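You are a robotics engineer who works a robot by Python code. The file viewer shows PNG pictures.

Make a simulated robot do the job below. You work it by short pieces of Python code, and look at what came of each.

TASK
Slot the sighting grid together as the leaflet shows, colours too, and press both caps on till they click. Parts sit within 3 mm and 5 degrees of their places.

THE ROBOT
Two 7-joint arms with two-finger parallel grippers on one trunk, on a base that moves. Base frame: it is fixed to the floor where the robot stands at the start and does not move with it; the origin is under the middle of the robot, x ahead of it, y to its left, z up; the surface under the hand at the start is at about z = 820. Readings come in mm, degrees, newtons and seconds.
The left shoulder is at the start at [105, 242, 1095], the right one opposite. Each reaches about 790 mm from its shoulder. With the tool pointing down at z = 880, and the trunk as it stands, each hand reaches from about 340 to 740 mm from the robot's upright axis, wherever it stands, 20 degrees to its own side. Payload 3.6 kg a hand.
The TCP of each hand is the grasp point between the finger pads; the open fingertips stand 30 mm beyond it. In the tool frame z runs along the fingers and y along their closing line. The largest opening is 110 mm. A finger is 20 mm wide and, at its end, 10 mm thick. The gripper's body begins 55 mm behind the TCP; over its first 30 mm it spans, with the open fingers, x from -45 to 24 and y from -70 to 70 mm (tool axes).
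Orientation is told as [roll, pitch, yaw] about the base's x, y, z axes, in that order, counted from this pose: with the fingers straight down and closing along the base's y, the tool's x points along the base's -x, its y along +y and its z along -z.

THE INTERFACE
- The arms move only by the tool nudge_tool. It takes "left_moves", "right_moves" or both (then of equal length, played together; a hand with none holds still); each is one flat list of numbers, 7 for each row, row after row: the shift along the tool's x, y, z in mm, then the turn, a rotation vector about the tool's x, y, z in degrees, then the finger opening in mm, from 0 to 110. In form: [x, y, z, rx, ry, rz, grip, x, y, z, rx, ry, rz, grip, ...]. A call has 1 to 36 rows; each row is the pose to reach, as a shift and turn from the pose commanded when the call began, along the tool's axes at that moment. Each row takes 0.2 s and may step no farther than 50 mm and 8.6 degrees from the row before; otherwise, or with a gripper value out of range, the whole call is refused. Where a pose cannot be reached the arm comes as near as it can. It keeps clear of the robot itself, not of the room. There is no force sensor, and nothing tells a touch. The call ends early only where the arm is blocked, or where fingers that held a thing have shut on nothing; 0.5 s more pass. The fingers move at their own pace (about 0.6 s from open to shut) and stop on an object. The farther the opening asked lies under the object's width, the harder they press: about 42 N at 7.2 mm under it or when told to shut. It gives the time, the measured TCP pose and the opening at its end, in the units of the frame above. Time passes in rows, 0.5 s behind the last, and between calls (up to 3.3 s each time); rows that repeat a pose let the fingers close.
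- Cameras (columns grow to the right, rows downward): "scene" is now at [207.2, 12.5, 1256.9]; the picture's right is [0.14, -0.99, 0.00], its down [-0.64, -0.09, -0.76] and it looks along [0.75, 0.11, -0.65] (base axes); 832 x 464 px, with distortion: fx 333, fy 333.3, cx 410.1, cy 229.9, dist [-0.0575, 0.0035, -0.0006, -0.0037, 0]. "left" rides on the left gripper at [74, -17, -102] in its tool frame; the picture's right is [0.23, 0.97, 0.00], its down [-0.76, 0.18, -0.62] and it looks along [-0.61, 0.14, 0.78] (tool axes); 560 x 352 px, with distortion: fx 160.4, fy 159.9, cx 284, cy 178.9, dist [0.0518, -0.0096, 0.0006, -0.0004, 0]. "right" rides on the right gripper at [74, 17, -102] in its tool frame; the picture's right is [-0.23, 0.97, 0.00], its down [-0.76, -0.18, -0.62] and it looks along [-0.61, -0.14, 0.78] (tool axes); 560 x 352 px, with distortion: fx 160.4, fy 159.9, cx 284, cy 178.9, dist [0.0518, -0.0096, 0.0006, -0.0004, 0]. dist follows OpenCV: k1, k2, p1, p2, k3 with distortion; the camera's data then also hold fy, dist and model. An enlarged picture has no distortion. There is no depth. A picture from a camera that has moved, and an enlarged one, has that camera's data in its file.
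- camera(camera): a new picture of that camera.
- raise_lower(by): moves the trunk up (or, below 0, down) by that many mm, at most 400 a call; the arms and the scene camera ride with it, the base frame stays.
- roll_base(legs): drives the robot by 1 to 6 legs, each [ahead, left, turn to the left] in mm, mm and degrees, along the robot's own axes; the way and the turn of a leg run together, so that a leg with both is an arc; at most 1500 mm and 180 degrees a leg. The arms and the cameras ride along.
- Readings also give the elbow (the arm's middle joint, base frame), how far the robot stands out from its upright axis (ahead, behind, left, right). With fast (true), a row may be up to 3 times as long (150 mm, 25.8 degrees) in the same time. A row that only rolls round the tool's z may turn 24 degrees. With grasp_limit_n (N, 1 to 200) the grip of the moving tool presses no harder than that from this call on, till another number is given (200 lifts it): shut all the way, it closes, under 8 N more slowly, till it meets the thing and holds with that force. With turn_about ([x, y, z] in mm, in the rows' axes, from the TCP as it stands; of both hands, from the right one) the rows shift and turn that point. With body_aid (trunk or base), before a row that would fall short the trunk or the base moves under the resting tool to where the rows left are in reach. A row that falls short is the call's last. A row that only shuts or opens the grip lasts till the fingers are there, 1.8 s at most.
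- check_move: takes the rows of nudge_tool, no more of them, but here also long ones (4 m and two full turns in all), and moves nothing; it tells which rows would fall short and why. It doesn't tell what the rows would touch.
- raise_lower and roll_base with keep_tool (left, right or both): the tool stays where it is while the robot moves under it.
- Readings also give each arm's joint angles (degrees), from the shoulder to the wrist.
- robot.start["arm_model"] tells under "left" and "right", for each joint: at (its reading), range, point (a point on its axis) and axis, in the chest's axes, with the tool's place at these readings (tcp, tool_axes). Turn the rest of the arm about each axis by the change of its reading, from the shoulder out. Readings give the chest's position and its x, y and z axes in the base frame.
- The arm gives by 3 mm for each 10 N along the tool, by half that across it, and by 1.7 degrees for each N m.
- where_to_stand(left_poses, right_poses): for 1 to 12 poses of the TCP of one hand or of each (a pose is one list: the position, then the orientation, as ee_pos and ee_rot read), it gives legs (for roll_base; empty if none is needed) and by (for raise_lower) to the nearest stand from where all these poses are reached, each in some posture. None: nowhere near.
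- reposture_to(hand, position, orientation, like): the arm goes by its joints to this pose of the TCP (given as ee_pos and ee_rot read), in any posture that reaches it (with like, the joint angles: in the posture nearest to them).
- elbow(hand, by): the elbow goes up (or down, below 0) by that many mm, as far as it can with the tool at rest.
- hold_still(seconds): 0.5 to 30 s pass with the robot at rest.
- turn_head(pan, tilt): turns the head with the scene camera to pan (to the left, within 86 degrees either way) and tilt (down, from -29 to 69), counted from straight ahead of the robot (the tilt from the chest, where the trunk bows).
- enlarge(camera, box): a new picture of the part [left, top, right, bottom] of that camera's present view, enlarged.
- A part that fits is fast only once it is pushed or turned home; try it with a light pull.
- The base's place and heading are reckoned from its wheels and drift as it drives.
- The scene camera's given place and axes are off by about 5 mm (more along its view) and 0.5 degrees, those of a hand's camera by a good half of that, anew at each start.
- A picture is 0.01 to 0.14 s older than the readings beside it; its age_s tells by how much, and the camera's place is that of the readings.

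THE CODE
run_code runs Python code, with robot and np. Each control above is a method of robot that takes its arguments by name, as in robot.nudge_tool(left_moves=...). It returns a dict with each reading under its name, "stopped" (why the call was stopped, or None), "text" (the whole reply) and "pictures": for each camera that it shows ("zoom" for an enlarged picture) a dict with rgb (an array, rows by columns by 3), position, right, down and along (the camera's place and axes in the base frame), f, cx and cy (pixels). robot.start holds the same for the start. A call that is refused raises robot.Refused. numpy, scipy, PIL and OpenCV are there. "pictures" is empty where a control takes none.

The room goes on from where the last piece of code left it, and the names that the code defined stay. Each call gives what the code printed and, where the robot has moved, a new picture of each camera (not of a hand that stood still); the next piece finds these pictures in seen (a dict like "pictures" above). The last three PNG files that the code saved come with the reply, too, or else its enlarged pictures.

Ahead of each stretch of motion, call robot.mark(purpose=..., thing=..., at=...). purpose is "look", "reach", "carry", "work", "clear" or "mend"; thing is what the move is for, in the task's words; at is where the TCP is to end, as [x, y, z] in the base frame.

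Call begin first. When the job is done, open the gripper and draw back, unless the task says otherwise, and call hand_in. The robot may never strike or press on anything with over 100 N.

Request:
begin()

```text
The code runs in /workdir/runs/start0.
t: 0.0
left_ee_pos: [419.4, 261.0, 1083.7]
left_ee_rot: [0.0, -0.1, 0.1]
left_finger_gap: 110.0
left_joint angles: [136.6, 58.4, -93.7, 117.4, 163.8, -129.8, 108.6]
left_elbow: [265.6, 492.8, 1195.1]
right_ee_pos: [384.9, -144.9, 1167.7]
right_ee_rot: [-0.1, 0.2, 0.0]
right_finger_gap: 109.9
right_joint angles: [147.5, 37.5, -90.6, 108.9, -93.9, 128.3, -149.9]
right_elbow: [297.2, -409.2, 1276.8]
trunk travel left (down, up): [-212.0, 551.0]
robot x, y, heading: [-1.0, 0.8, -0.3]
stands out: [475.0, 324.0, 558.0, 469.0]
chest position: [85.8, 0.1, 1098.7]
chest axes: [[0.9713, 0.0, -0.2377], [0.0, 1.0, -0.0001], [0.2377, 0.0001, 0.9713]]
head pan, tilt: [8.2, 40.4]
at 0 s; pictures: scene, right, left
```

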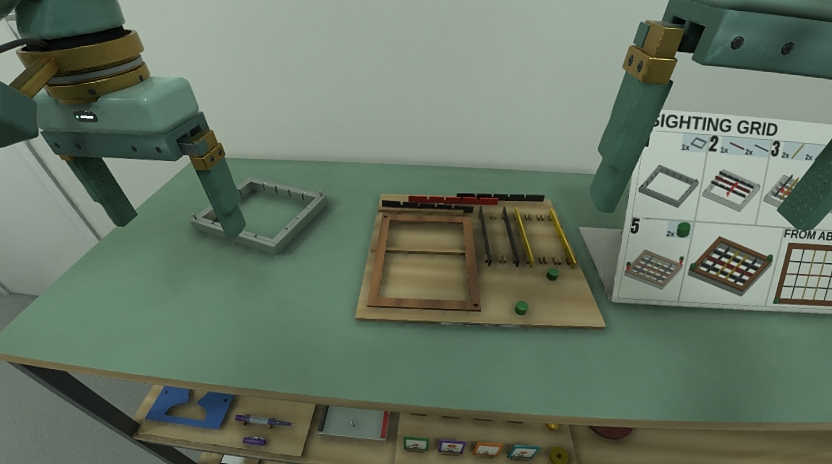

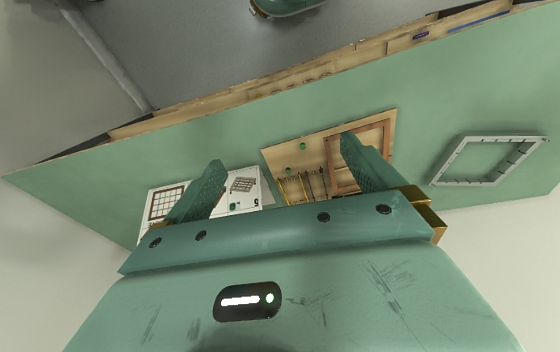

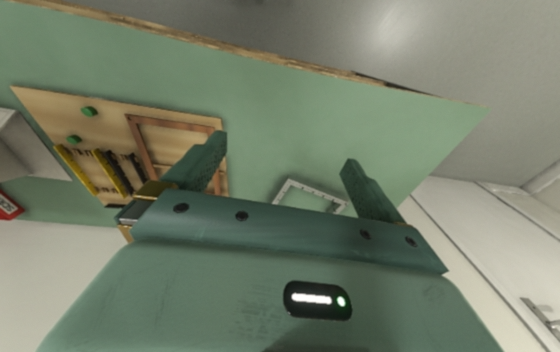

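```python
from PIL import Image
import cv2
def save(p,name):
    Image.fromarray(p['rgb']).save(name)
z=robot.enlarge(camera='scene',box=[600,100,832,320]); save(z['pictures']['zoom'],'a.png'); print(z['text'], z['pictures']['zoom']['rgb'].shape)
z2=robot.enlarge(camera='scene',box=[345,180,615,340]); save(z2['pictures']['zoom'],'b.png')
z3=robot.enlarge(camera='scene',box=[180,160,340,270]); save(z3['pictures']['zoom'],'c.png')
print({k:v for k,v in z['pictures']['zoom'].items() if k!='rgb'})
print(robot.start['arm_model'])
print(robot.start.keys())
```

```text
1.84 times; it has an f, cx and cy of its own (461, 832, 3)
{'position': array([ 207.2,   12.5, 1256.9]), 'right': array([ 0.1419, -0.9899,  0.    ]), 'down': array([-0.6424, -0.0921, -0.7609]), 'along': array([ 0.7532,  0.108 , -0.6489]), 'f': 611.9, 'cx': -93.2, 'cy': 271.6, 'age_s': 0.127}
{'left': {'at': [136.57, 58.38, -93.7, 117.41, 163.76, -129.83, 108.61], 'range': [[-66.0, 170.0], [-23.0, 147.0], [-147.0, 147.0], [2.0, 144.0], [-164.0, 164.0], [-164.0, 164.0], [-172.0, 172.0]], 'point': [[19.3, 173.6, 0.2], [19.3, 241.6, 0.2], [53.0, 321.4, 35.8], [150.1, 492.1, 135.7], [204.2, 428.2, 184.0], [281.4, 260.4, 249.3], [294.5, 260.4, 195.9]], 'axis': [[0.0, -1.0, -0.0001], [-0.7266, 0.0, 0.687], [-0.3601, -0.8516, -0.381], [0.6873, 0.0339, -0.7255], [-0.3941, 0.8565, -0.3333], [-0.9163, 0.2754, 0.2906], [-0.2378, 0.0, 0.9713]], 'slides': [False, False, False, False, False, False, False], 'tcp': [326.6, 260.4, 64.7], 'tool_axes': [[-0.9713, -0.0011, -0.2378], [-0.0011, 1.0, -0.0002], [0.2378, 0.0, -0.9713]]}, 'right': {'at': [147.47, 37.52, -90.55, 108.91, -93.91, 128.26, -149.92], 'range': [[-66.0, 170.0], [-23.0, 147.0], [-147.0, 147.0], [2.0, 144.0], [-164.0, 164.0], [-164.0, 164.0], [-172.0, 172.0]], 'point':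 [[19.3, -173.7, 0.1], [19.3, -241.8, 0.1], [59.2, -298.8, 62.7], [162.1, -408.7, 223.6], [193.5, -330.7, 271.3], [228.6, -145.1, 323.0], [241.6, -145.1, 269.6]], 'axis': [[0.0, -1.0, -0.0001], [0.8434, 0.0, -0.5373], [0.4262, -0.6091, 0.6688], [-0.8402, 0.0076, 0.5423], [0.1792, 0.9476, 0.2643], [-0.303, 0.7493, -0.5888], [0.2374, 0.0001, -0.9714]], 'slides': [False, False, False, False, False, False, False], 'tcp': [273.7, -145.1, 138.5], 'tool_axes': [[-0.9714, -0.0002, -0.2374], [-0.0002, 1.0, 0.0001], [0.2374, 0.0001, -0.9714]]}}
dict_keys(['stopped', 'text', 't', 'left_ee_pos', 'left_ee_rot', 'left_finger_gap', 'left_joint angles', 'left_elbow', 'right_ee_pos', 'right_ee_rot', 'right_finger_gap', 'right_joint angles', 'right_elbow', 'trunk travel left (down, up)', 'robot x, y, heading', 'stands out', 'chest position', 'chest axes', 'head pan, tilt', 'pictures', 'arm_model'])
at 0 s; pictures: a.png, b.png, c.png
```

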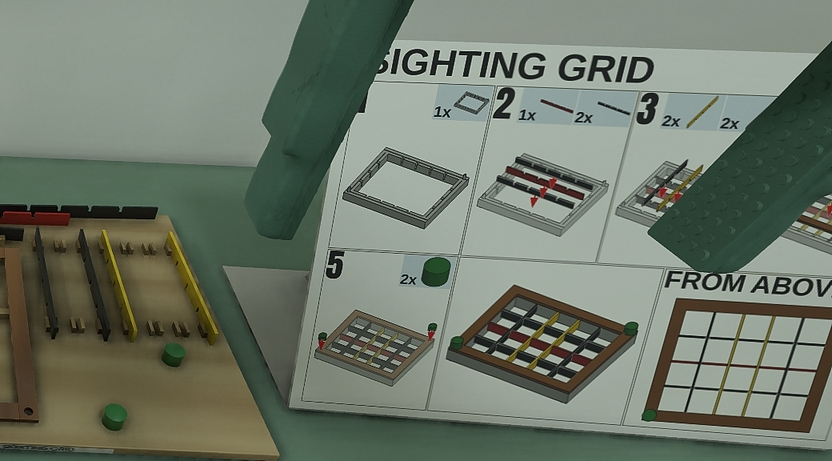

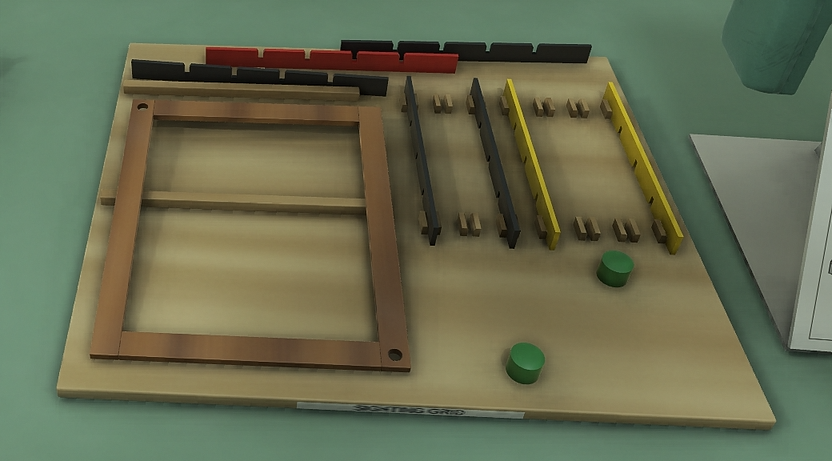

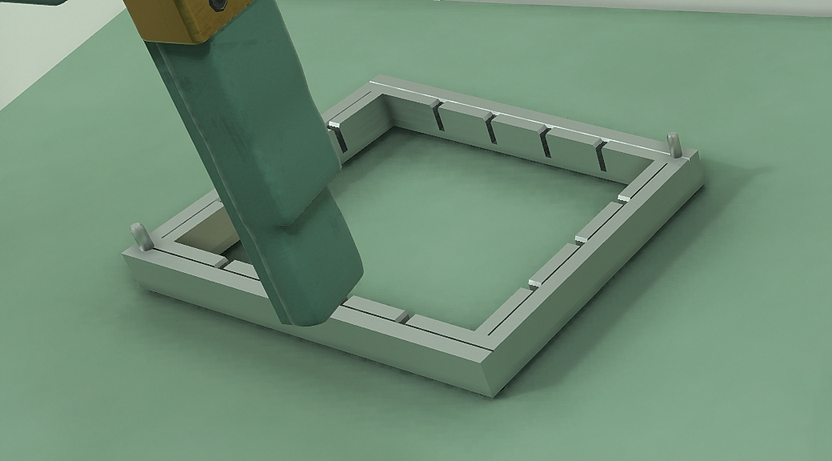

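```python
def zoom(cam,box,name):
    z=robot.enlarge(camera=cam,box=box); p=z['pictures']['zoom']; save(p,name); print(name,z['text']); return p
zoom('scene',[690,130,832,225],'a.png')
zoom('scene',[680,220,832,315],'b.png')
zoom('right',[135,160,275,245],'c.png')
```

```text
a.png 4.27 times; it has an f, cx and cy of its own
b.png 4.19 times; it has an f, cx and cy of its own
c.png 4.13 times; it has an f, cx and cy of its own
at 0 s; pictures: a.png, b.png, c.png
```

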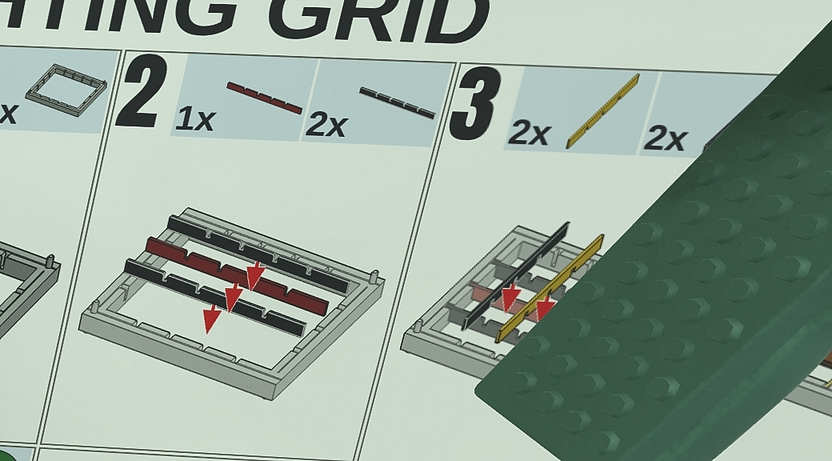

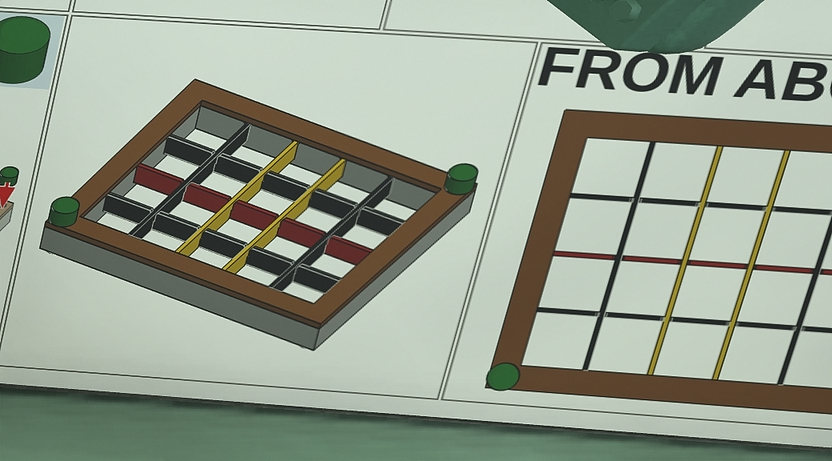

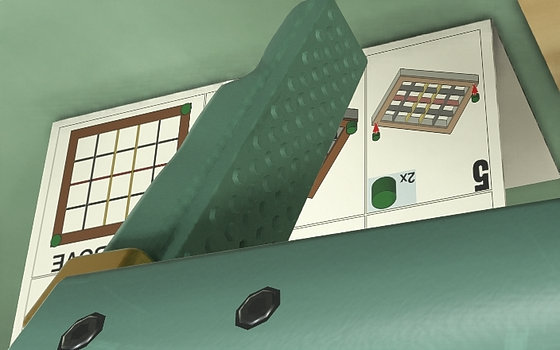

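```python
def ray(p,u,v):
    d=np.array(p['along'])+np.array(p['right'])*(u-p['cx'])/p['f']+np.array(p['down'])*(v-p['cy'])/p.get('fy',p['f'])
    return np.array(p['position'],float),d/np.linalg.norm(d)
def onz(p,u,v,z):
    o,d=ray(p,u,v); return o+d*(z-o[2])/d[2]
def proj(p,X):
    X=np.atleast_2d(X)-np.array(p['position'])
    zc=X@np.array(p['along'])
    return np.stack([p['cx']+p['f']*(X@np.array(p['right']))/zc,p['cy']+p['f']*(X@np.array(p['down']))/zc],-1)
np.set_printoptions(precision=2,suppress=True)
P={}
P['fr_a']=zoom('scene',[185,195,285,260],'a.png')
P['fr_b']=zoom('scene',[235,170,335,235],'b.png')
P['long']=zoom('scene',[375,180,505,230],'c.png')
for k in P: print(k,P[k]['f'],P[k]['cx'],P[k]['cy'])
```

```text
a.png 6.94 times; it has an f, cx and cy of its own
b.png 7.00 times; it has an f, cx and cy of its own
c.png 6.35 times; it has an f, cx and cy of its own
fr_a 2310.4 1647.8 246.5
fr_b 2330.8 1298.9 424.1
long 2115.0 223.1 389.6
at 0 s; pictures: a.png, b.png, c.png
```

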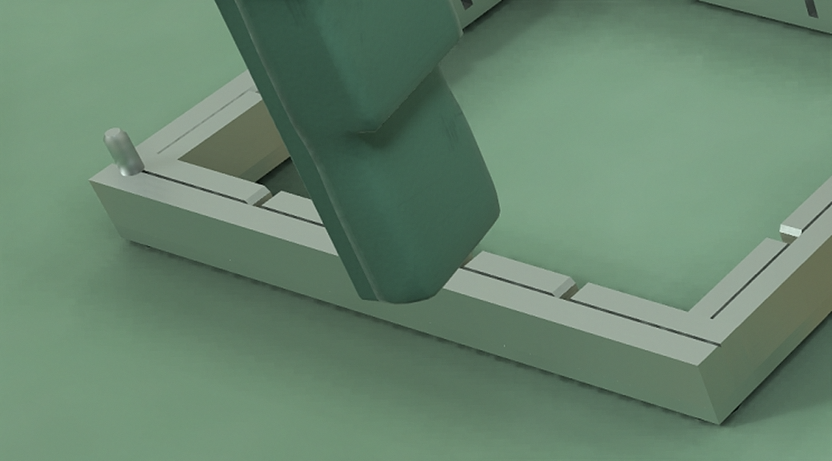

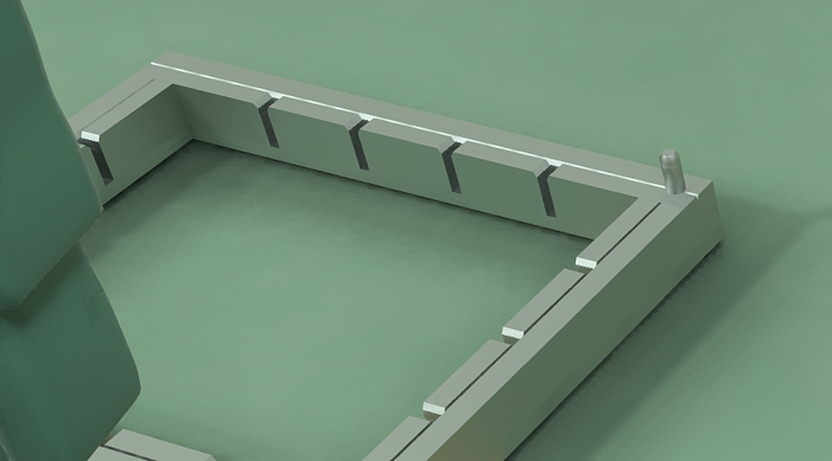

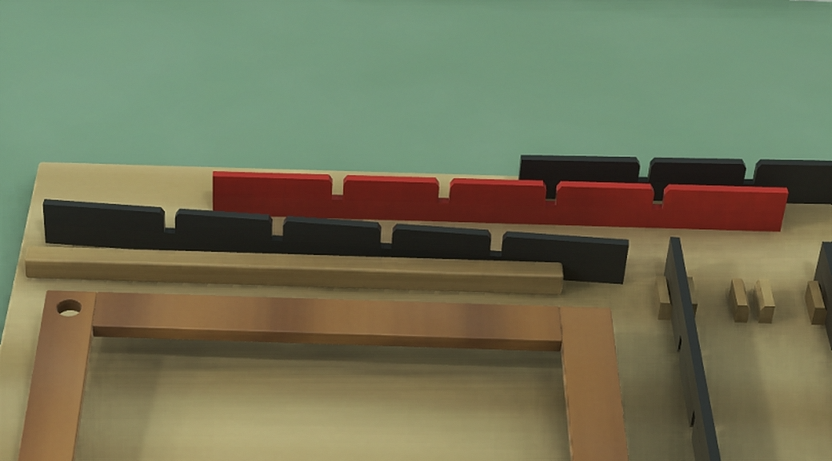

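```python
P['long2']=zoom('scene',[440,180,570,230],'a.png')
P['cross']=zoom('scene',[470,200,590,275],'b.png')
P['cov']=zoom('scene',[350,240,500,325],'c.png')
for k,pts in dict(fr_a=[(89,180),(698,366)],fr_b=[(168,51),(713,181)]).items():
    for u,v in pts: print(k,u,v,onz(P[k],u,v,844))
for k,pts in dict(fr_a=[(127,240),(720,424)],fr_b=[(722,241)]).items():
    for u,v in pts: print(k,u,v,onz(P[k],u,v,820))
```

```text
a.png 6.24 times; it has an f, cx and cy of its own
b.png 6.01 times; it has an f, cx and cy of its own
c.png 5.35 times; it has an f, cx and cy of its own
fr_a 89 180 [652.34 525.18 844.  ]
fr_a 698 366 [604.13 318.57 844.  ]
fr_b 168 51 [823.83 484.89 844.  ]
fr_b 713 181 [775.96 278.16 844.  ]
fr_a 127 240 [654.13 525.8  820.  ]
fr_a 720 424 [606.74 320.36 820.  ]
fr_b 722 241 [777.16 279.66 820.  ]
at 0 s; pictures: a.png, b.png, c.png
```

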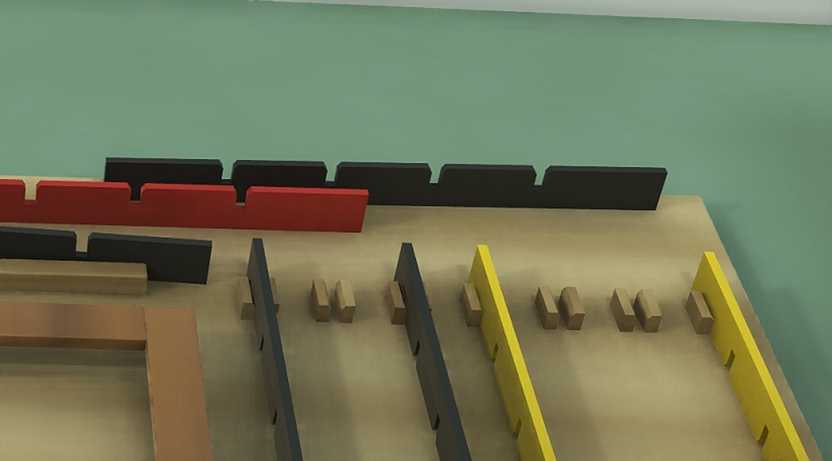

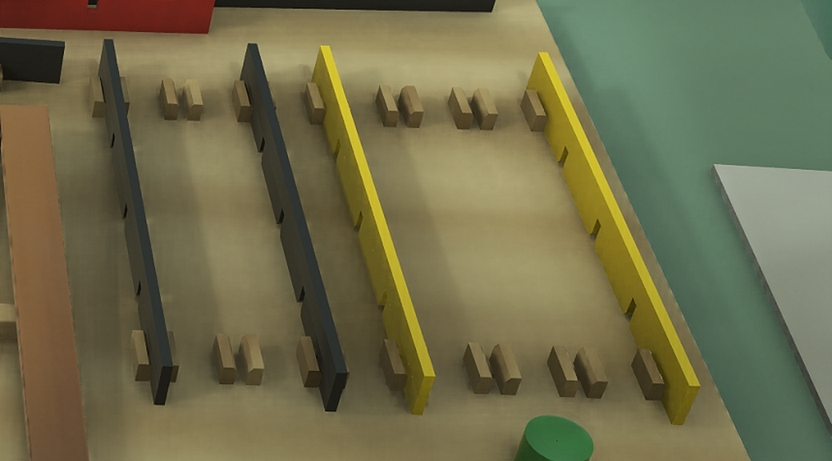

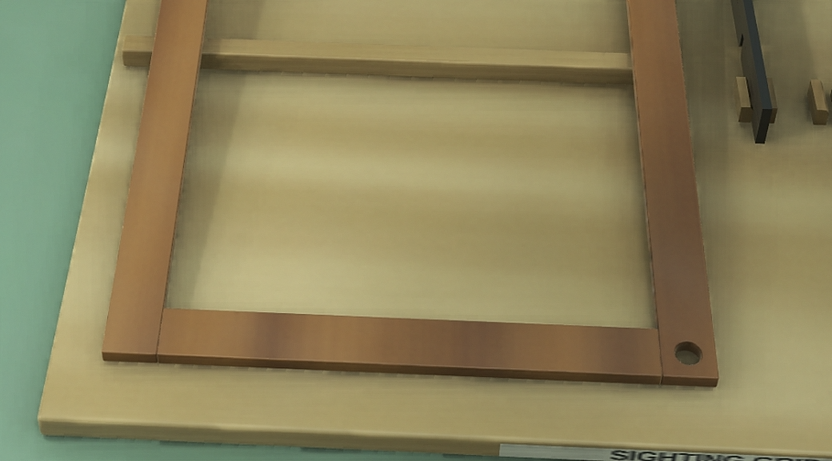

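```python
for k,pts in dict(long=[(48,291),(611,309)],cov=[(103,352),(718,378)]).items():
    for u,v in pts: print(k,u,v,onz(P[k],u,v,836),onz(P[k],u,v,846))
P['L_tray']=zoom('left',[0,70,240,220],'a.png')
P['R_tray']=zoom('right',[255,100,410,210],'b.png')
P['R_fr']=zoom('right',[420,115,560,205],'c.png')
```

```text
long 48 291 [736.49 145.78 836.  ] [723.92 142.62 846.  ]
long 611 309 [752.9  -35.06 836.  ] [739.93 -33.93 846.  ]
cov 103 352 [508.5  122.57 836.  ] [501.34 119.96 846.  ]
cov 718 378 [524.48 -52.06 836.  ] [516.94 -50.53 846.  ]
a.png 2.37 times; it has an f, cx and cy of its own
b.png 3.20 times; it has an f, cx and cy of its own
c.png 4.01 times; it has an f, cx and cy of its own
at 0 s; pictures: a.png, b.png, c.png
```

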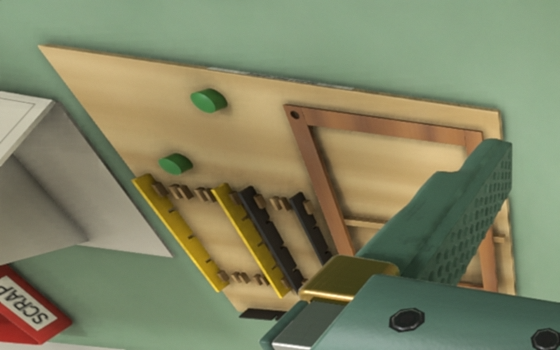

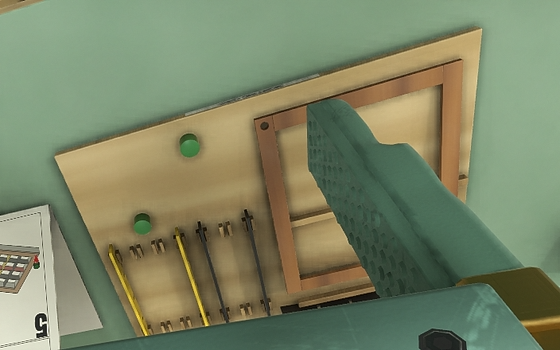

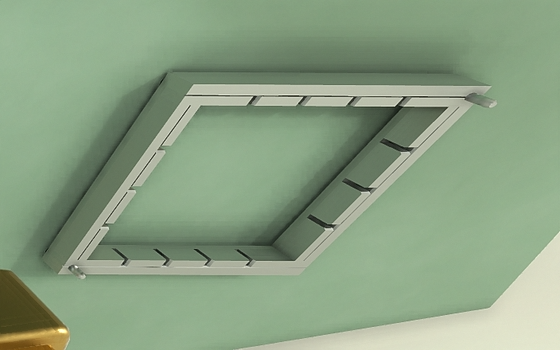

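```python
S0=robot.start['pictures']
print({k:v for k,v in S0['scene'].items() if k!='rgb'})
def und(p,u,v):
    if 'dist' in p and p['dist'] is not None:
        K=np.array([[p['f'],0,p['cx']],[0,p.get('fy',p['f']),p['cy']],[0,0,1.]])
        q=cv2.undistortPointsIter(np.array([[[u,v]]],float),K,np.array(p['dist'],float),None,K,(3,100,1e-9))[0,0]
        return q
    return np.array([u,v],float)
def ray(p,u,v):
    u,v=und(p,u,v)
    d=np.array(p['along'])+np.array(p['right'])*(u-p['cx'])/p['f']+np.array(p['down'])*(v-p['cy'])/p.get('fy',p['f'])
    return np.array(p['position'],float),d/np.linalg.norm(d)
for u,v in [(0,353),(200,383),(400,404),(600,417),(830,423)]:
    print(onz(S0['scene'],u,v,820))
P['R_base']=zoom('right',[150,0,450,130],'a.png')
P['shelf']=zoom('scene',[0,300,420,464],'b.png')
P['L_base']=zoom('left',[100,0,400,110],'c.png')
```

```text
{'position': array([ 207.2,   12.5, 1256.9]), 'right': array([ 0.14, -0.99,  0.  ]), 'down': array([-0.64, -0.09, -0.76]), 'along': array([ 0.75,  0.11, -0.65]), 'f': 333.0, 'cx': 410.1, 'cy': 229.9, 'fy': 333.3, 'dist': array([-0.06,  0.  , -0.  , -0.  ,  0.  ]), 'model': 'radial', 'age_s': 0.127}
[344.09 651.74 820.  ]
[361.26 318.17 820.  ]
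[376.34  49.23 820.  ]
[ 390.88 -202.46  820.  ]
[ 406.15 -519.36  820.  ]
a.png 1.94 times; it has an f, cx and cy of its own
b.png 1.77 times; it has an f, cx and cy of its own
c.png 1.95 times; it has an f, cx and cy of its own
at 0 s; pictures: a.png, b.png, c.png
```

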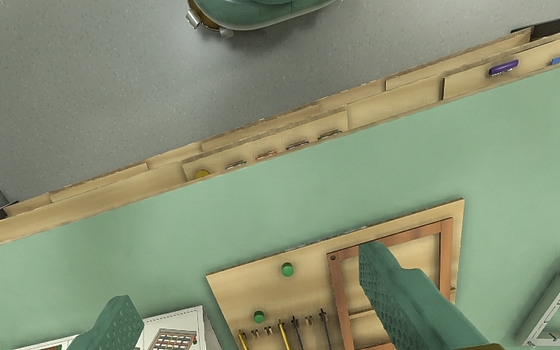

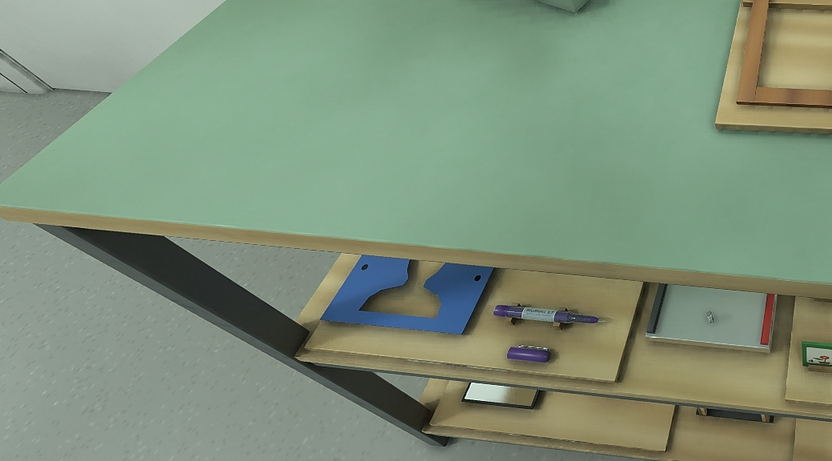

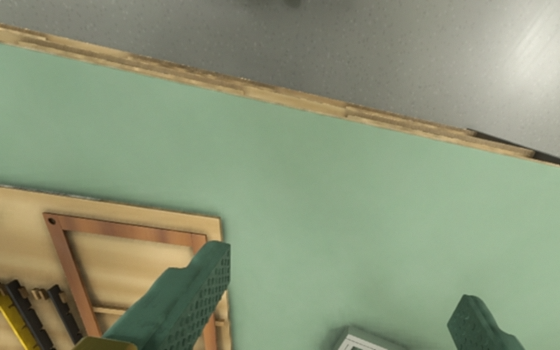

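```python
for z in (0,100,200,300): print(z,onz(P['R_base'],226,36,z),onz(P['R_base'],260,29,z),onz(P['R_base'],320,8,z))
for n,k,pts in [('blk1','long',[(44,202),(628,242)]),('red','long',[(213,174),(787,190)]),('blk2','long2',[(105,160),(666,170)]),
   ('c1','cross',[(109,40),(165,365)]),('c2','cross',[(252,44),(341,372)]),('c3','cross',[(325,46),(429,376)]),('c4','cross',[(544,53),(694,386)])]:
    a,b=[onz(P[k],u,v,848) for u,v in pts]
    print(n,a,b,(a+b)/2,np.linalg.norm(a-b),np.degrees(np.arctan2(*(a-b)[[1,0]])))
poses=[[790,60,870,0,0,-85],[815,0,870,0,0,-85],[840,-110,870,0,0,-85],[700,-60,870,0,0,5],[715,-205,870,0,0,5],
       [714,402,870,0,0,-103],[714,402,870,0,0,-13],[660,515,870,0,0,-13],[770,290,870,0,0,-13],[530,-120,870,0,0,-13]]
print(robot.where_to_stand(left_poses=poses))
poses2=[p[:5]+[p[5]+180 if p[5]<-60 else p[5]] for p in poses]
print(robot.where_to_stand(left_poses=poses2))
print(robot.where_to_stand(right_poses=poses))
print(robot.where_to_stand(right_poses=poses2))
```

```text
0 [ 183.96 -173.85    0.  ] [192.3  -72.47   0.  ] [189.13 103.2    0.  ]
100 [ 194.08 -170.23  100.  ] [201.77 -76.82 100.  ] [198.85  85.02 100.  ]
200 [ 204.21 -166.6   200.  ] [211.24 -81.18 200.  ] [208.57  66.84 200.  ]
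300 [ 214.33 -162.98  300.  ] [220.71 -85.53 300.  ] [218.29  48.66 300.  ]
blk1 [768.54 153.15 848.  ] [773.54 -39.03 848.  ] [771.04  57.06 848.  ] 192.24826571972378 91.4885865130557
red [792.64  99.9  848.  ] [810.65 -91.82 848.  ] [801.64   4.04 848.  ] 192.56447095469306 95.36480020644687
blk2 [817.27  -2.61 848.  ] [ 838.65 -194.83  848.  ] [827.96 -98.72 848.  ] 193.40948643691866 96.3457390278982
c1 [777.8  -54.37 848.  ] [622.45 -67.16 848.  ] [700.13 -60.77 848.  ] 155.87665643741107 4.704229409933588
c2 [ 782.42 -102.86  848.  ] [ 626.72 -116.44  848.  ] [ 704.57 -109.65  848.  ] 156.29026598885096 4.9846950053392645
c3 [ 784.79 -127.52  848.  ] [ 628.64 -140.92  848.  ] [ 706.72 -134.22  848.  ] 156.7244968982047 4.904342715893453
c4 [ 791.29 -201.02  848.  ] [ 635.21 -214.2   848.  ] [ 713.25 -207.61  848.  ] 156.63440548991025 4.8282657703155305
{'stopped': None, 'text': 'legs: [[75.0, 0.0, 0.0], [0.0, 0.0, -30.0]]\nby: -200.0', 'legs': [[75.0, 0.0, 0.0], [0.0, 0.0, -30.0]], 'by': -200.0, 'pictures': {}}
{'stopped': None, 'text': 'legs: [[75.0, 0.0, 0.0], [0.0, 0.0, -30.0]]\nby: -200.0', 'legs': [[75.0, 0.0, 0.0], [0.0, 0.0, -30.0]], 'by': -200.0, 'pictures': {}}
{'stopped': None, 'text': 'legs: [[75.0, 75.0, 0.0], [0.0, 0.0, 60.0]]\nby: -100.0', 'legs': [[75.0, 75.0, 0.0], [0.0, 0.0, 60.0]], 'by': -100.0, 'pictures': {}}
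{'stopped': None, 'text': 'legs: [[75.0, 75.0, 0.0], [0.0, 0.0, 60.0]]\nby: -100.0', 'legs': [[75.0, 75.0, 0.0], [0.0, 0.0, 60.0]], 'by': -100.0, 'pictures': {}}
at 0 s; pictures: scene
```

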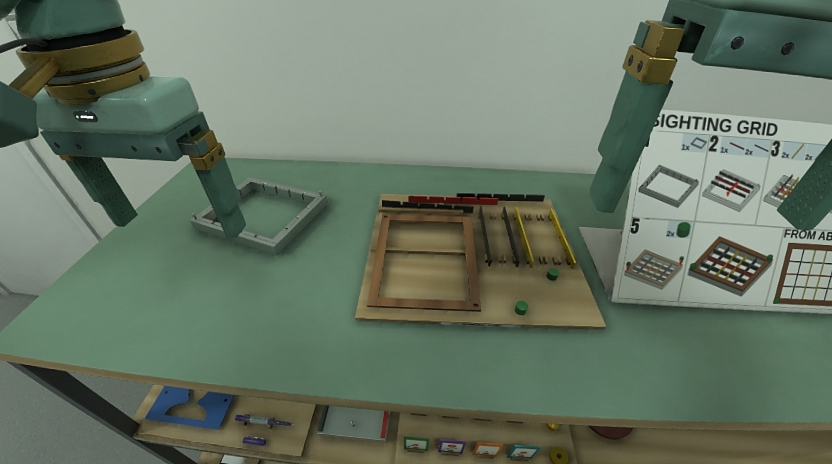

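```python
from scipy.spatial.transform import Rotation as Rot
from scipy.optimize import least_squares, minimize
AM=robot.start['arm_model']
R0=np.diag([-1.,1,-1])
def rpy2R(r): return Rot.from_euler('xyz',r,degrees=True).as_matrix()@R0
def R2rpy(R): return Rot.from_matrix(R@R0).as_euler('xyz',degrees=True)
def fk(hand,q,full=False):
    m=AM[hand]; R=np.eye(3); t=np.zeros(3); pts=[]
    for i in range(7):
        a=np.array(m['axis'][i]);a=a/np.linalg.norm(a); p=np.array(m['point'][i])
        pts.append(R@p+t)
        Ri=Rot.from_rotvec(a*np.radians(q[i]-m['at'][i])).as_matrix()
        t=R@(p-Ri@p)+t; R=R@Ri
    T=np.array(m['tool_axes']).T
    out=(R@np.array(m['tcp'])+t, R@T)
    return out+(pts,) if full else out
Cp=np.array(robot.start['chest position']); CR=np.array(robot.start['chest axes']).T
for h in('left','right'):
    p,R,pts=fk(h,AM[h]['at'],True); print(CR@p+Cp,R2rpy(CR@R)); print(np.array([CR@x+Cp for x in pts]))
def ik(hand,pos,rpy,Cp,CR,q0,wm=0.02):
    rg=np.array(AM[hand]['range']); Rt=rpy2R(rpy)
    def f(q):
        p,R=fk(hand,q)
        return np.r_[CR@p+Cp-pos,np.degrees(Rot.from_matrix(Rt.T@CR@R).as_rotvec())*4,wm*(q-q0)]
    s=least_squares(f,np.clip(q0,rg[:,0]+.1,rg[:,1]-.1),bounds=(rg[:,0],rg[:,1]))
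    return s.x,np.linalg.norm(s.fun[:6])
for bx,by,th in [(130,-80,0),(120,-40,-15),(110,0,-25),(75,0,-30)]:
    Rb=Rot.from_euler('z',th,degrees=True).as_matrix()
    cp=Rb@Cp+[bx,by,0]; cr=Rb@CR
    print(bx,by,th,'shoulder',cr@np.array(AM['left']['point'][1])+cp)
    for ps in poses+poses2[:3]+[poses2[5]]:
        q,e=ik('left',np.array(ps[:3]),ps[3:],cp,cr,np.array(AM['left']['at'])+[0,0,0,0,0,0,0])
        print('  ',ps,q.round(0),round(e,1))
```

```text
[ 418.41  260.51 1083.88] [-0.   -0.01  0.06]
[[ 104.59  173.7  1094.29]
 [ 104.59  241.7  1094.28]
 [ 145.79  321.5  1120.84]
 [ 263.85  492.21 1194.78]
 [ 327.88  428.32 1228.84]
 [ 418.38  260.52 1273.93]
 [ 418.41  260.52 1218.95]]
[ 384.57 -144.99 1168.18] [0.   0.02 0.01]
[[ 104.57 -173.6  1094.23]
 [ 104.57 -241.7  1094.23]
 [ 158.2  -298.69 1145.56]
 [ 296.4  -408.58 1277.39]
 [ 338.23 -330.57 1316.25]
 [ 384.62 -144.97 1358.11]
 [ 384.55 -144.97 1303.15]]
130 -80 0 shoulder [ 234.59  161.7  1094.28]
   [790, 60, 870, 0, 0, -85] [  99.   14.  -88.   52.  120. -107.  -14.] 0.0
   [815, 0, 870, 0, 0, -85] [ 102.   -9. -103.   14.  134. -103.  -30.] 0.6
   [840, -110, 870, 0, 0, -85] [ 102.  -19. -106.   11.  132.  -93.  -27.] 47.5
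   [700, -60, 870, 0, 0, 5] [ 104.    9.  -97.   73.  123. -100.  100.] 0.0
   [715, -205, 870, 0, 0, 5] [ 100.  -23.  -90.   29.  120. -104.   90.] 7.9
   [714, 402, 870, 0, 0, -103] [  96.   58.  -84.   65.  120. -107.  -62.] 0.0
   [714, 402, 870, 0, 0, -13] [ 102.   58.  -95.   65.  123. -102.   26.] 0.0
   [660, 515, 870, 0, 0, -13] [ 104.   67.  -98.   58.  125. -101.    8.] 0.0
   [770, 290, 870, 0, 0, -13] [ 102.   42.  -94.   59.  123. -103.   36.] 0.0
   [530, -120, 870, 0, 0, -13] [ 102.    6.  -95.  106.  120. -104.  119.] 0.0
   [790, 60, 870, 0, 0, 95] [ 110.   12. -113.   52.  136.  -92.  158.] 0.0
   [815, 0, 870, 0, 0, 95] [ 103.  -10. -113.   14.  144. -101.  148.] 0.5
   [840, -110, 870, 0, 0, 95] [ 103.  -19. -115.   11.  141.  -92.  152.] 47.5
   [714, 402, 870, 0, 0, 77] [ 109.   57. -107.   65.  127.  -96.  113.] 0.0
120 -40 -15 shoulder [ 283.59  166.39 1094.28]
   [790, 60, 870, 0, 0, -85] [  97.   38.  -84.   72.  119. -109.   -0.] 0.0
   [815, 0, 870, 0, 0, -85] [  99.   24.  -88.   56.  120. -107.   -5.] 0.0
   [840, -110, 870, 0, 0, -85] [ 102.   -6. -107.   11.  136. -100.  -22.] 14.9
   [700, -60, 870, 0, 0, 5] [ 105.   28.  -98.   87.  122. -100.  110.] 0.0
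   [715, -205, 870, 0, 0, 5] [ 106.   -3. -103.   49.  130.  -98.  101.] 0.0
   [714, 402, 870, 0, 0, -103] [ 109.   82. -103.   82.  122. -100.  -58.] 0.0
   [714, 402, 870, 0, 0, -13] [ 112.   82. -106.   82.  123.  -99.   32.] 0.0
   [660, 515, 870, 0, 0, -13] [ 122.   93. -114.   74.  122. -102.   15.] 0.0
   [770, 290, 870, 0, 0, -13] [ 105.   66.  -98.   78.  123. -100.   44.] 0.0
   [530, -120, 870, 0, 0, -13] [ 103.   19.  -96.  113.  119. -103.  128.] 0.0
   [790, 60, 870, 0, 0, 95] [ 113.   36. -114.   73.  130.  -90.  170.] 0.0
   [815, 0, 870, 0, 0, 95] [ 111.   22. -115.   56.  136.  -90.  166.] 0.0
   [840, -110, 870, 0, 0, 95] [ 103.   -7. -114.   11.  143.  -99.  157.] 14.9
   [714, 402, 870, 0, 0, 77] [ 116.   82. -111.   82.  123.  -98.  121.] 0.0
110 0 -25 shoulder [ 306.94  174.85 1094.28]
   [790, 60, 870, 0, 0, -85] [  97.   50.  -86.   80.  120. -107.    4.] 0.0
   [815, 0, 870, 0, 0, -85] [  98.   37.  -87.   65.  120. -107.    2.] 0.0
   [840, -110, 870, 0, 0, -85] [ 102.    3. -105.   12.  136. -102.  -19.] 1.9
   [700, -60, 870, 0, 0, 5] [105.  38. -99.  92. 121. -99. 114.] 0.0
   [715, -205, 870, 0, 0, 5] [ 106.    8. -103.   55.  129.  -97.  106.] 0.0
   [714, 402, 870, 0, 0, -103] [ 132.   98. -120.   90.  120. -106.  -51.] 0.0
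   [714, 402, 870, 0, 0, -13] [ 126.   97. -115.   90.  120. -105.   38.] 0.0
   [660, 515, 870, 0, 0, -13] [ 141.  112. -116.   82.  117. -121.   26.] 0.0
   [770, 290, 870, 0, 0, -13] [ 111.   80. -105.   86.  122.  -99.   49.] 0.0
   [530, -120, 870, 0, 0, -13] [ 104.   26.  -96.  115.  119. -101.  132.] 0.0
   [790, 60, 870, 0, 0, 95] [ 121.   45. -125.   80.  131.  -83.  172.] 0.0
   [815, 0, 870, 0, 0, 95] [ 114.   34. -118.   65.  134.  -89.  172.] 0.0
   [840, -110, 870, 0, 0, 95] [ 103.    2. -114.   12.  145. -101.  160.] 1.9
   [714, 402, 870, 0, 0, 77] [ 121.   97. -111.   90.  121. -104.  128.] 0.0
75 0 -30 shoulder [ 286.43  157.02 1094.28]
   [790, 60, 870, 0, 0, -85] [  98.   55.  -88.   74.  121. -105.   -2.] 0.0
   [815, 0, 870, 0, 0, -85] [  99.   41.  -89.   58.  121. -105.   -5.] 0.0
   [840, -110, 870, 0, 0, -85] [ 102.    9. -106.   11.  136. -101.  -22.] 9.8
   [700, -60, 870, 0, 0, 5] [ 106.   44. -100.   89.  122.  -99.  110.] 0.0
   [715, -205, 870, 0, 0, 5] [ 106.   15. -103.   54.  129.  -98.  103.] 0.0
   [714, 402, 870, 0, 0, -103] [ 137.  100. -122.   81.  120. -109.  -55.] 0.0
   [714, 402, 870, 0, 0, -13] [ 128.  100. -116.   81.  120. -107.   34.] 0.0
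   [660, 515, 870, 0, 0, -13] [ 140.  112. -112.   73.  115. -120.   20.] 0.0
   [770, 290, 870, 0, 0, -13] [ 113.   82. -107.   78.  123.  -99.   43.] 0.0
   [530, -120, 870, 0, 0, -13] [ 104.   36.  -97.  115.  119. -101.  128.] 0.0
   [790, 60, 870, 0, 0, 95] [ 115.   53. -115.   74.  128.  -91.  171.] 0.0
   [815, 0, 870, 0, 0, 95] [ 112.   39. -116.   58.  134.  -91.  167.] 0.0
   [840, -110, 870, 0, 0, 95] [ 103.    9. -114.   11.  144. -100.  157.] 9.7
   [714, 402, 870, 0, 0, 77] [ 122.   99. -111.   81.  121. -105.  123.] 0.0
at 0 s; pictures: none, as the robot has not moved
```

```python
st=robot.start
def rel(pos0,R_0,pos,R):
    return list(R_0.T@(np.array(pos)-pos0))+list(np.degrees(Rot.from_matrix(R_0.T@R).as_rotvec()))
p0=np.array(st['left_ee_pos']);Rr=rpy2R(st['left_ee_rot'])
for x in (690,710,730,760,790,820,860):
    r=robot.check_move(left_moves=rel(p0,Rr,[x,242,870],rpy2R([0,0,0]))+[110])
    print(x,r['text'])
for far in ([828,-99,870,0,0,-85],[815,-99,870,0,0,-85]):
    print(robot.where_to_stand(left_poses=poses[:2]+[far]+poses[3:])['text'])
P['R_base']=zoom('right',[230,0,350,40],'a.png')
```

```text
690 every row is in reach
710 left hand would fall short: row 1 (row 1: the arm is stretched; short by 4.0 mm and 0.0 degrees; the last pose is in reach with the trunk moved by -150.0 mm; with body_aid the robot looks for a place from which the rows are in reach)
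730 left hand would fall short: row 1 (row 1: the arm is stretched; short by 26.0 mm and 0.0 degrees; the last pose is in reach with the trunk moved by -50.0 mm; with body_aid the robot looks for a place from which the rows are in reach)
760 left hand would fall short: row 1 (row 1: the arm is stretched; short by 60.0 mm and 0.0 degrees; the last pose is in reach with the trunk moved by -150.0 mm; with body_aid the robot looks for a place from which the rows are in reach)
790 left hand would fall short: row 1 (row 1: the arm is stretched; short by 94.0 mm and 0.0 degrees; no clear posture reaches the last pose from here; it does with the base 100.0 mm ahead and 0.0 to the left and the trunk moved by -150.0; with body_aid the robot looks for a place from which the rows are in reach)
820 left hand would fall short: row 1 (row 1: the arm is stretched; short by 126.0 mm and 0.0 degrees; no clear posture reaches the last pose from here; it does with the base 100.0 mm ahead and 0.0 to the left and the trunk moved by -150.0; with body_aid the robot looks for a place from which the rows are in reach)
860 left hand would fall short: row 1 (row 1: the arm is stretched; short by 169.0 mm and 0.0 degrees; no clear posture reaches the last pose from here; it does with the base 200.0 mm ahead and 0.0 to the left; with body_aid the robot looks for a place from which the rows are in reach)
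legs: [[75.0, 0.0, 0.0], [0.0, 0.0, -30.0]]
by: -200.0
legs: [[75.0, 0.0, 0.0], [0.0, 0.0, -30.0]]
by: -200.0
a.png 4.83 times; it has an f, cx and cy of its own
at 0 s; pictures: scene, a.png
```

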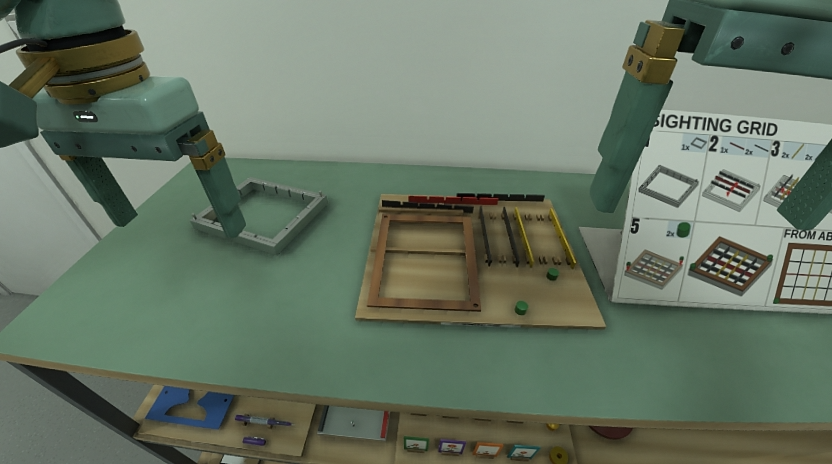

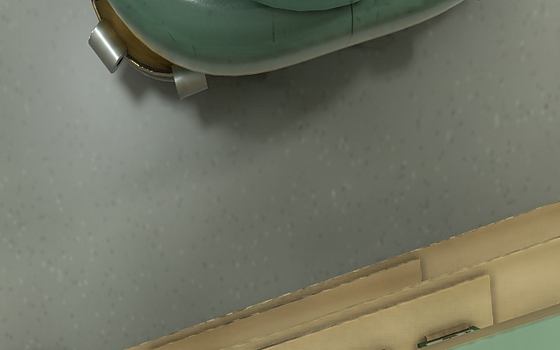

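```python
P['caps0']=zoom('scene',[500,260,580,320],'c.png')
robot.mark(purpose='reach',thing='strips of the sighting grid',at=[567,-3,984])
r=robot.roll_base(legs=[[85,-27,-27]]); print(r['text'])
r=robot.raise_lower(by=-100); print(r['text'])
```

```text
c.png 7.43 times; it has an f, cx and cy of its own
t: 2.0
left_ee_pos: [567.6, -6.1, 1084.1]
left_ee_rot: [0.0, 0.0, -27.0]
left_finger_gap: 110.0
left_joint angles: [136.6, 58.4, -93.7, 117.4, 163.8, -129.9, 108.6]
left_elbow: [536.4, 270.8, 1193.9]
right_ee_pos: [353.8, -351.9, 1168.8]
right_ee_rot: [0.0, 0.1, -27.2]
right_finger_gap: 109.9
right_joint angles: [147.5, 37.6, -90.6, 108.9, -93.9, 128.3, -150.0]
right_elbow: [154.3, -546.2, 1278.4]
trunk travel left (down, up): [-212.0, 551.0]
robot x, y, heading: [75.7, -45.6, -27.1]
stands out: [475.0, 309.0, 557.0, 469.0]
chest position: [152.2, -85.3, 1098.4]
chest axes: [[0.8646, -0.4424, -0.238], [0.4556, 0.8902, 0.0002], [0.2118, -0.1086, 0.9713]]
head pan, tilt: [8.2, 40.4]
t: 3.8
left_ee_pos: [567.0, -4.5, 984.8]
left_ee_rot: [0.0, -0.2, -27.1]
left_finger_gap: 110.0
left_joint angles: [168.8, 59.5, -117.7, 125.7, 163.7, -115.3, 98.7]
left_elbow: [528.3, 277.6, 1139.8]
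right_ee_pos: [350.7, -350.0, 1068.8]
right_ee_rot: [0.1, -0.2, -27.1]
right_finger_gap: 109.9
right_joint angles: [150.5, 38.9, -79.1, 115.9, -94.8, 133.6, -142.9]
right_elbow: [197.7, -572.9, 1159.8]
trunk travel left (down, up): [-112.0, 651.0]
robot x, y, heading: [75.5, -45.4, -27.1]
stands out: [473.0, 309.0, 569.0, 481.0]
chest position: [191.7, -104.5, 999.5]
chest axes: [[0.8305, -0.4244, -0.3606], [0.4551, 0.8905, -0.0001], [0.3212, -0.1641, 0.9327]]
head pan, tilt: [8.2, 40.4]
at 4 s; pictures: scene, right, left, c.png
```

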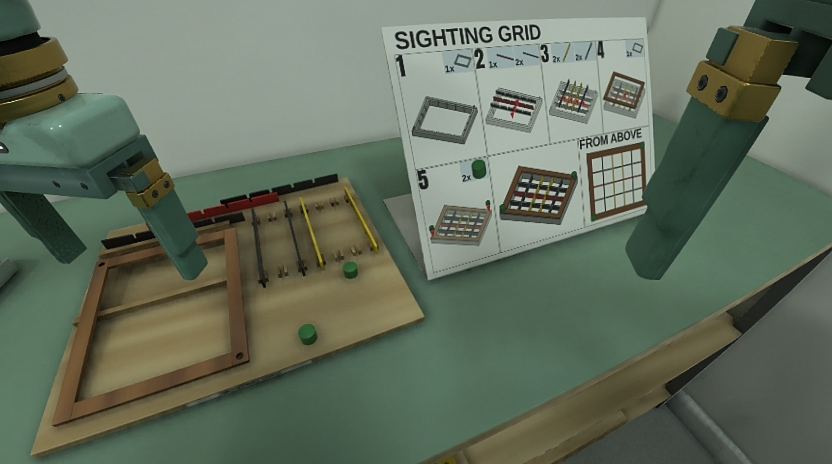

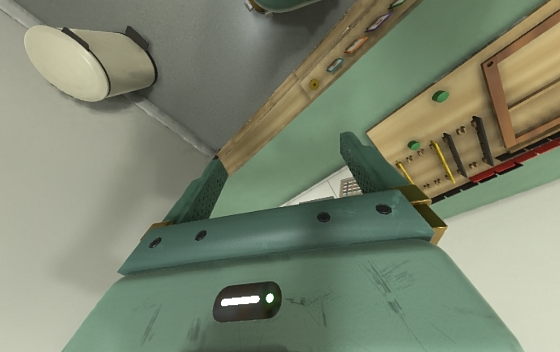

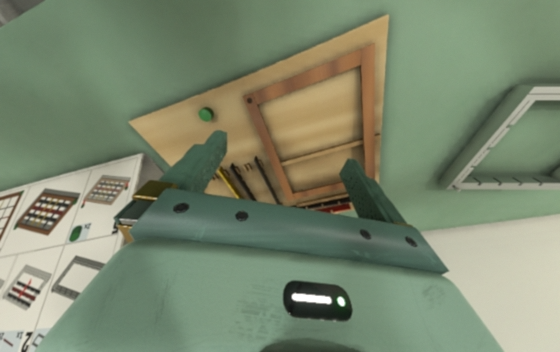

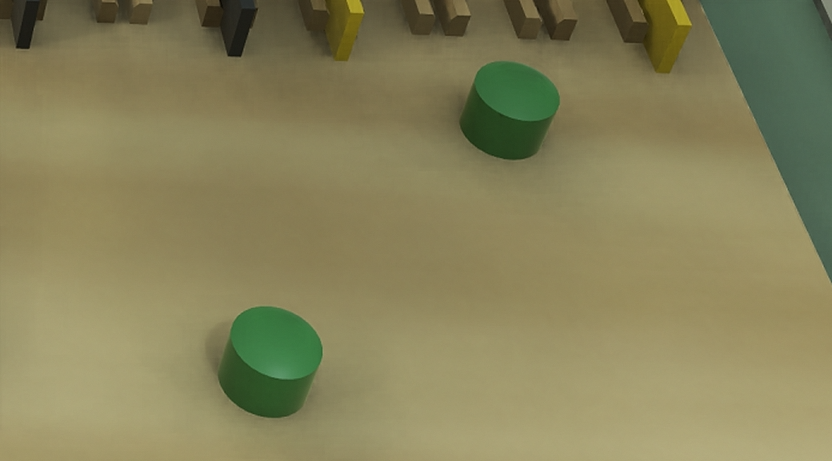

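```python
st=r
S1=dict(seen)
zoom('scene',[535,35,660,130],'a.png')
zoom('scene',[490,125,660,240],'b.png')
zoom('scene',[410,150,510,260],'c.png')
```

```text
a.png 4.35 times; it has an f, cx and cy of its own
b.png 3.83 times; it has an f, cx and cy of its own
c.png 4.15 times; it has an f, cx and cy of its own
at 4 s; pictures: a.png, b.png, c.png
```

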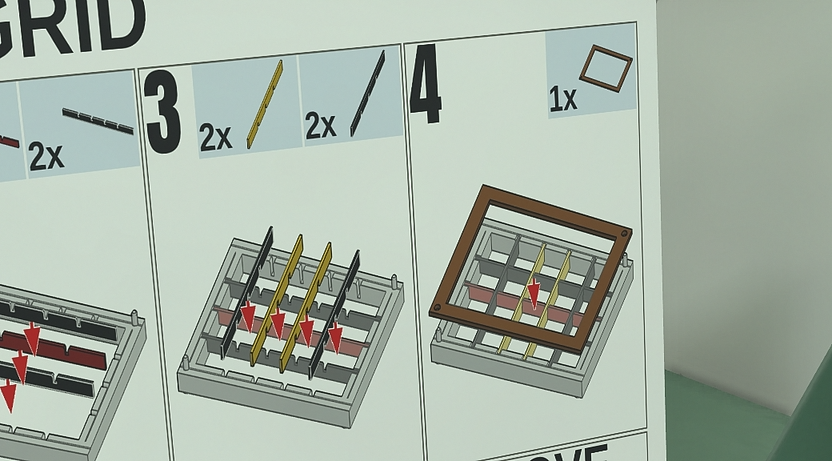

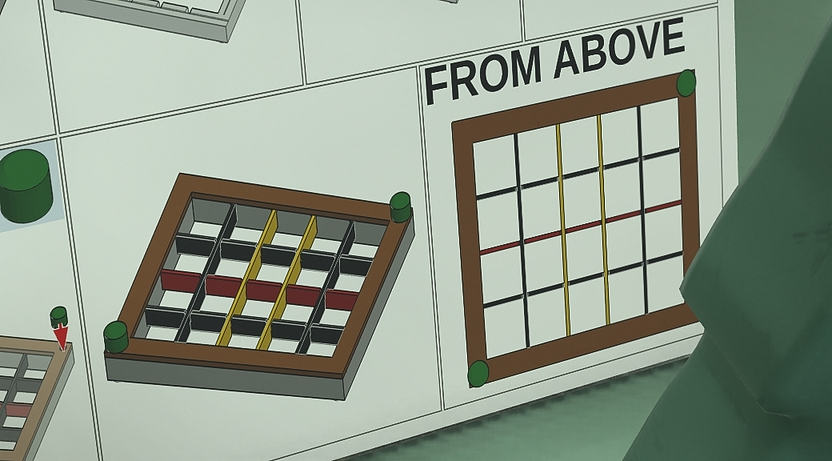

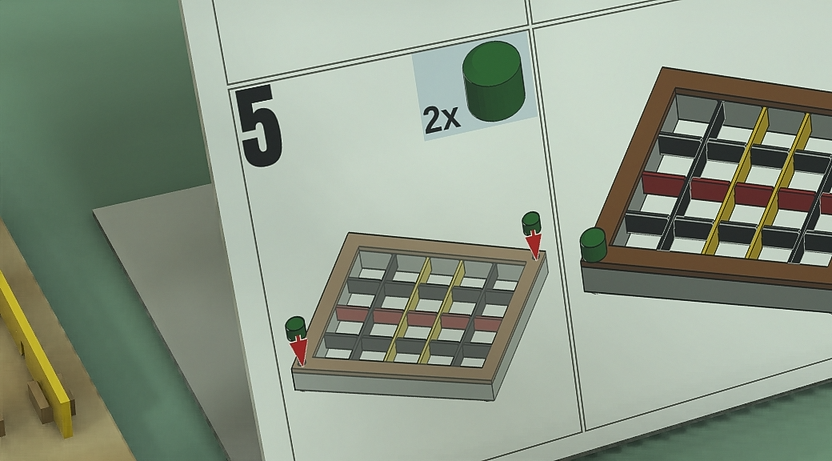

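```python
def projd(p,X):
    X=np.atleast_2d(np.array(X,float))-np.array(p['position'])
    c=np.stack([X@np.array(p['right']),X@np.array(p['down']),X@np.array(p['along'])],-1)
    K=np.array([[p['f'],0,p['cx']],[0,p.get('fy',p['f']),p['cy']],[0,0,1.]])
    d=np.array(p['dist'],float) if 'dist' in p else np.zeros(5)
    return cv2.projectPoints(c,np.zeros(3),np.zeros(3),K,d)[0][:,0]
def zat(cam,X,key,name=None,mag=6):
    c=robot.camera(camera=cam)['pictures'][cam]
    H,W=c['rgb'].shape[:2]
    u,v=projd(c,X)[0]; w,h=W/mag/2,H/mag/2
    u=np.clip(u,w,W-w); v=np.clip(v,h,H-h)
    z=robot.enlarge(camera=cam,box=[int(round(u-w)),int(round(v-h)),int(round(u+w)),int(round(v+h))])
    p=z['pictures']['zoom']; p['cam']=cam; p['st']={k:v for k,v in st.items() if k not in('pictures','text')}
    P[key]=p
    if name: show(key,name)
    return p
def show(key,name,pts=None,lines=None,s=None,gain=1.0):
    p=P[key]; im=p['rgb']
    if s is None: s=2 if im.shape[1]<600 else 1
    im=cv2.resize(im,None,fx=s,fy=s,interpolation=cv2.INTER_CUBIC)
    if gain!=1: im=(255*(im/255.)**(1/gain)).astype(np.uint8)
    im=np.ascontiguousarray(im)
    f=lambda q:tuple(int(round(((x+.5)*s-.5)*16)) for x in q)
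    if lines is not None:
        for a,b in lines: cv2.line(im,f(a),f(b),(255,0,255),1,cv2.LINE_AA,4)
    if pts is not None:
        for a in pts: cv2.circle(im,f(a),40,(0,255,255),1,cv2.LINE_AA,4)
    Image.fromarray(im).save(name)
zat('scene',[790,-150,845],'h1_a',mag=5)
zat('scene',[620,-160,840],'h1_b',mag=5)
zat('scene',[760,120,845],'h1_c',mag=5)
zat('scene',[500,110,830],'h1_d',mag=5)
zat('scene',[520,-80,830],'h1_e',mag=5)
robot.mark(purpose='look',thing='grid frame and tray')
st=robot.turn_head(pan=52,tilt=33); print(st['text'])
```

```text
t: 5.3
left_ee_pos: [567.5, -4.1, 983.2]
left_ee_rot: [0.0, -0.1, -27.1]
left_finger_gap: 110.0
left_joint angles: [168.7, 59.6, -117.7, 125.8, 163.6, -115.3, 98.8]
left_elbow: [531.5, 278.5, 1138.3]
right_ee_pos: [352.1, -350.6, 1067.0]
right_ee_rot: [0.1, 0.0, -27.1]
right_finger_gap: 109.9
right_joint angles: [150.5, 38.9, -79.1, 115.9, -94.8, 133.6, -143.0]
right_elbow: [195.1, -574.8, 1161.9]
trunk travel left (down, up): [-112.0, 651.0]
robot x, y, heading: [75.6, -45.4, -27.1]
stands out: [474.0, 309.0, 569.0, 481.0]
chest position: [192.4, -105.2, 999.4]
chest axes: [[0.8302, -0.4243, -0.3616], [0.4551, 0.8904, -0.0001], [0.3221, -0.1645, 0.9323]]
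head pan, tilt: [51.9, 33.0]
at 5 s; pictures: scene, 048_zoom.png, 050_zoom.png, 052_zoom.png
```

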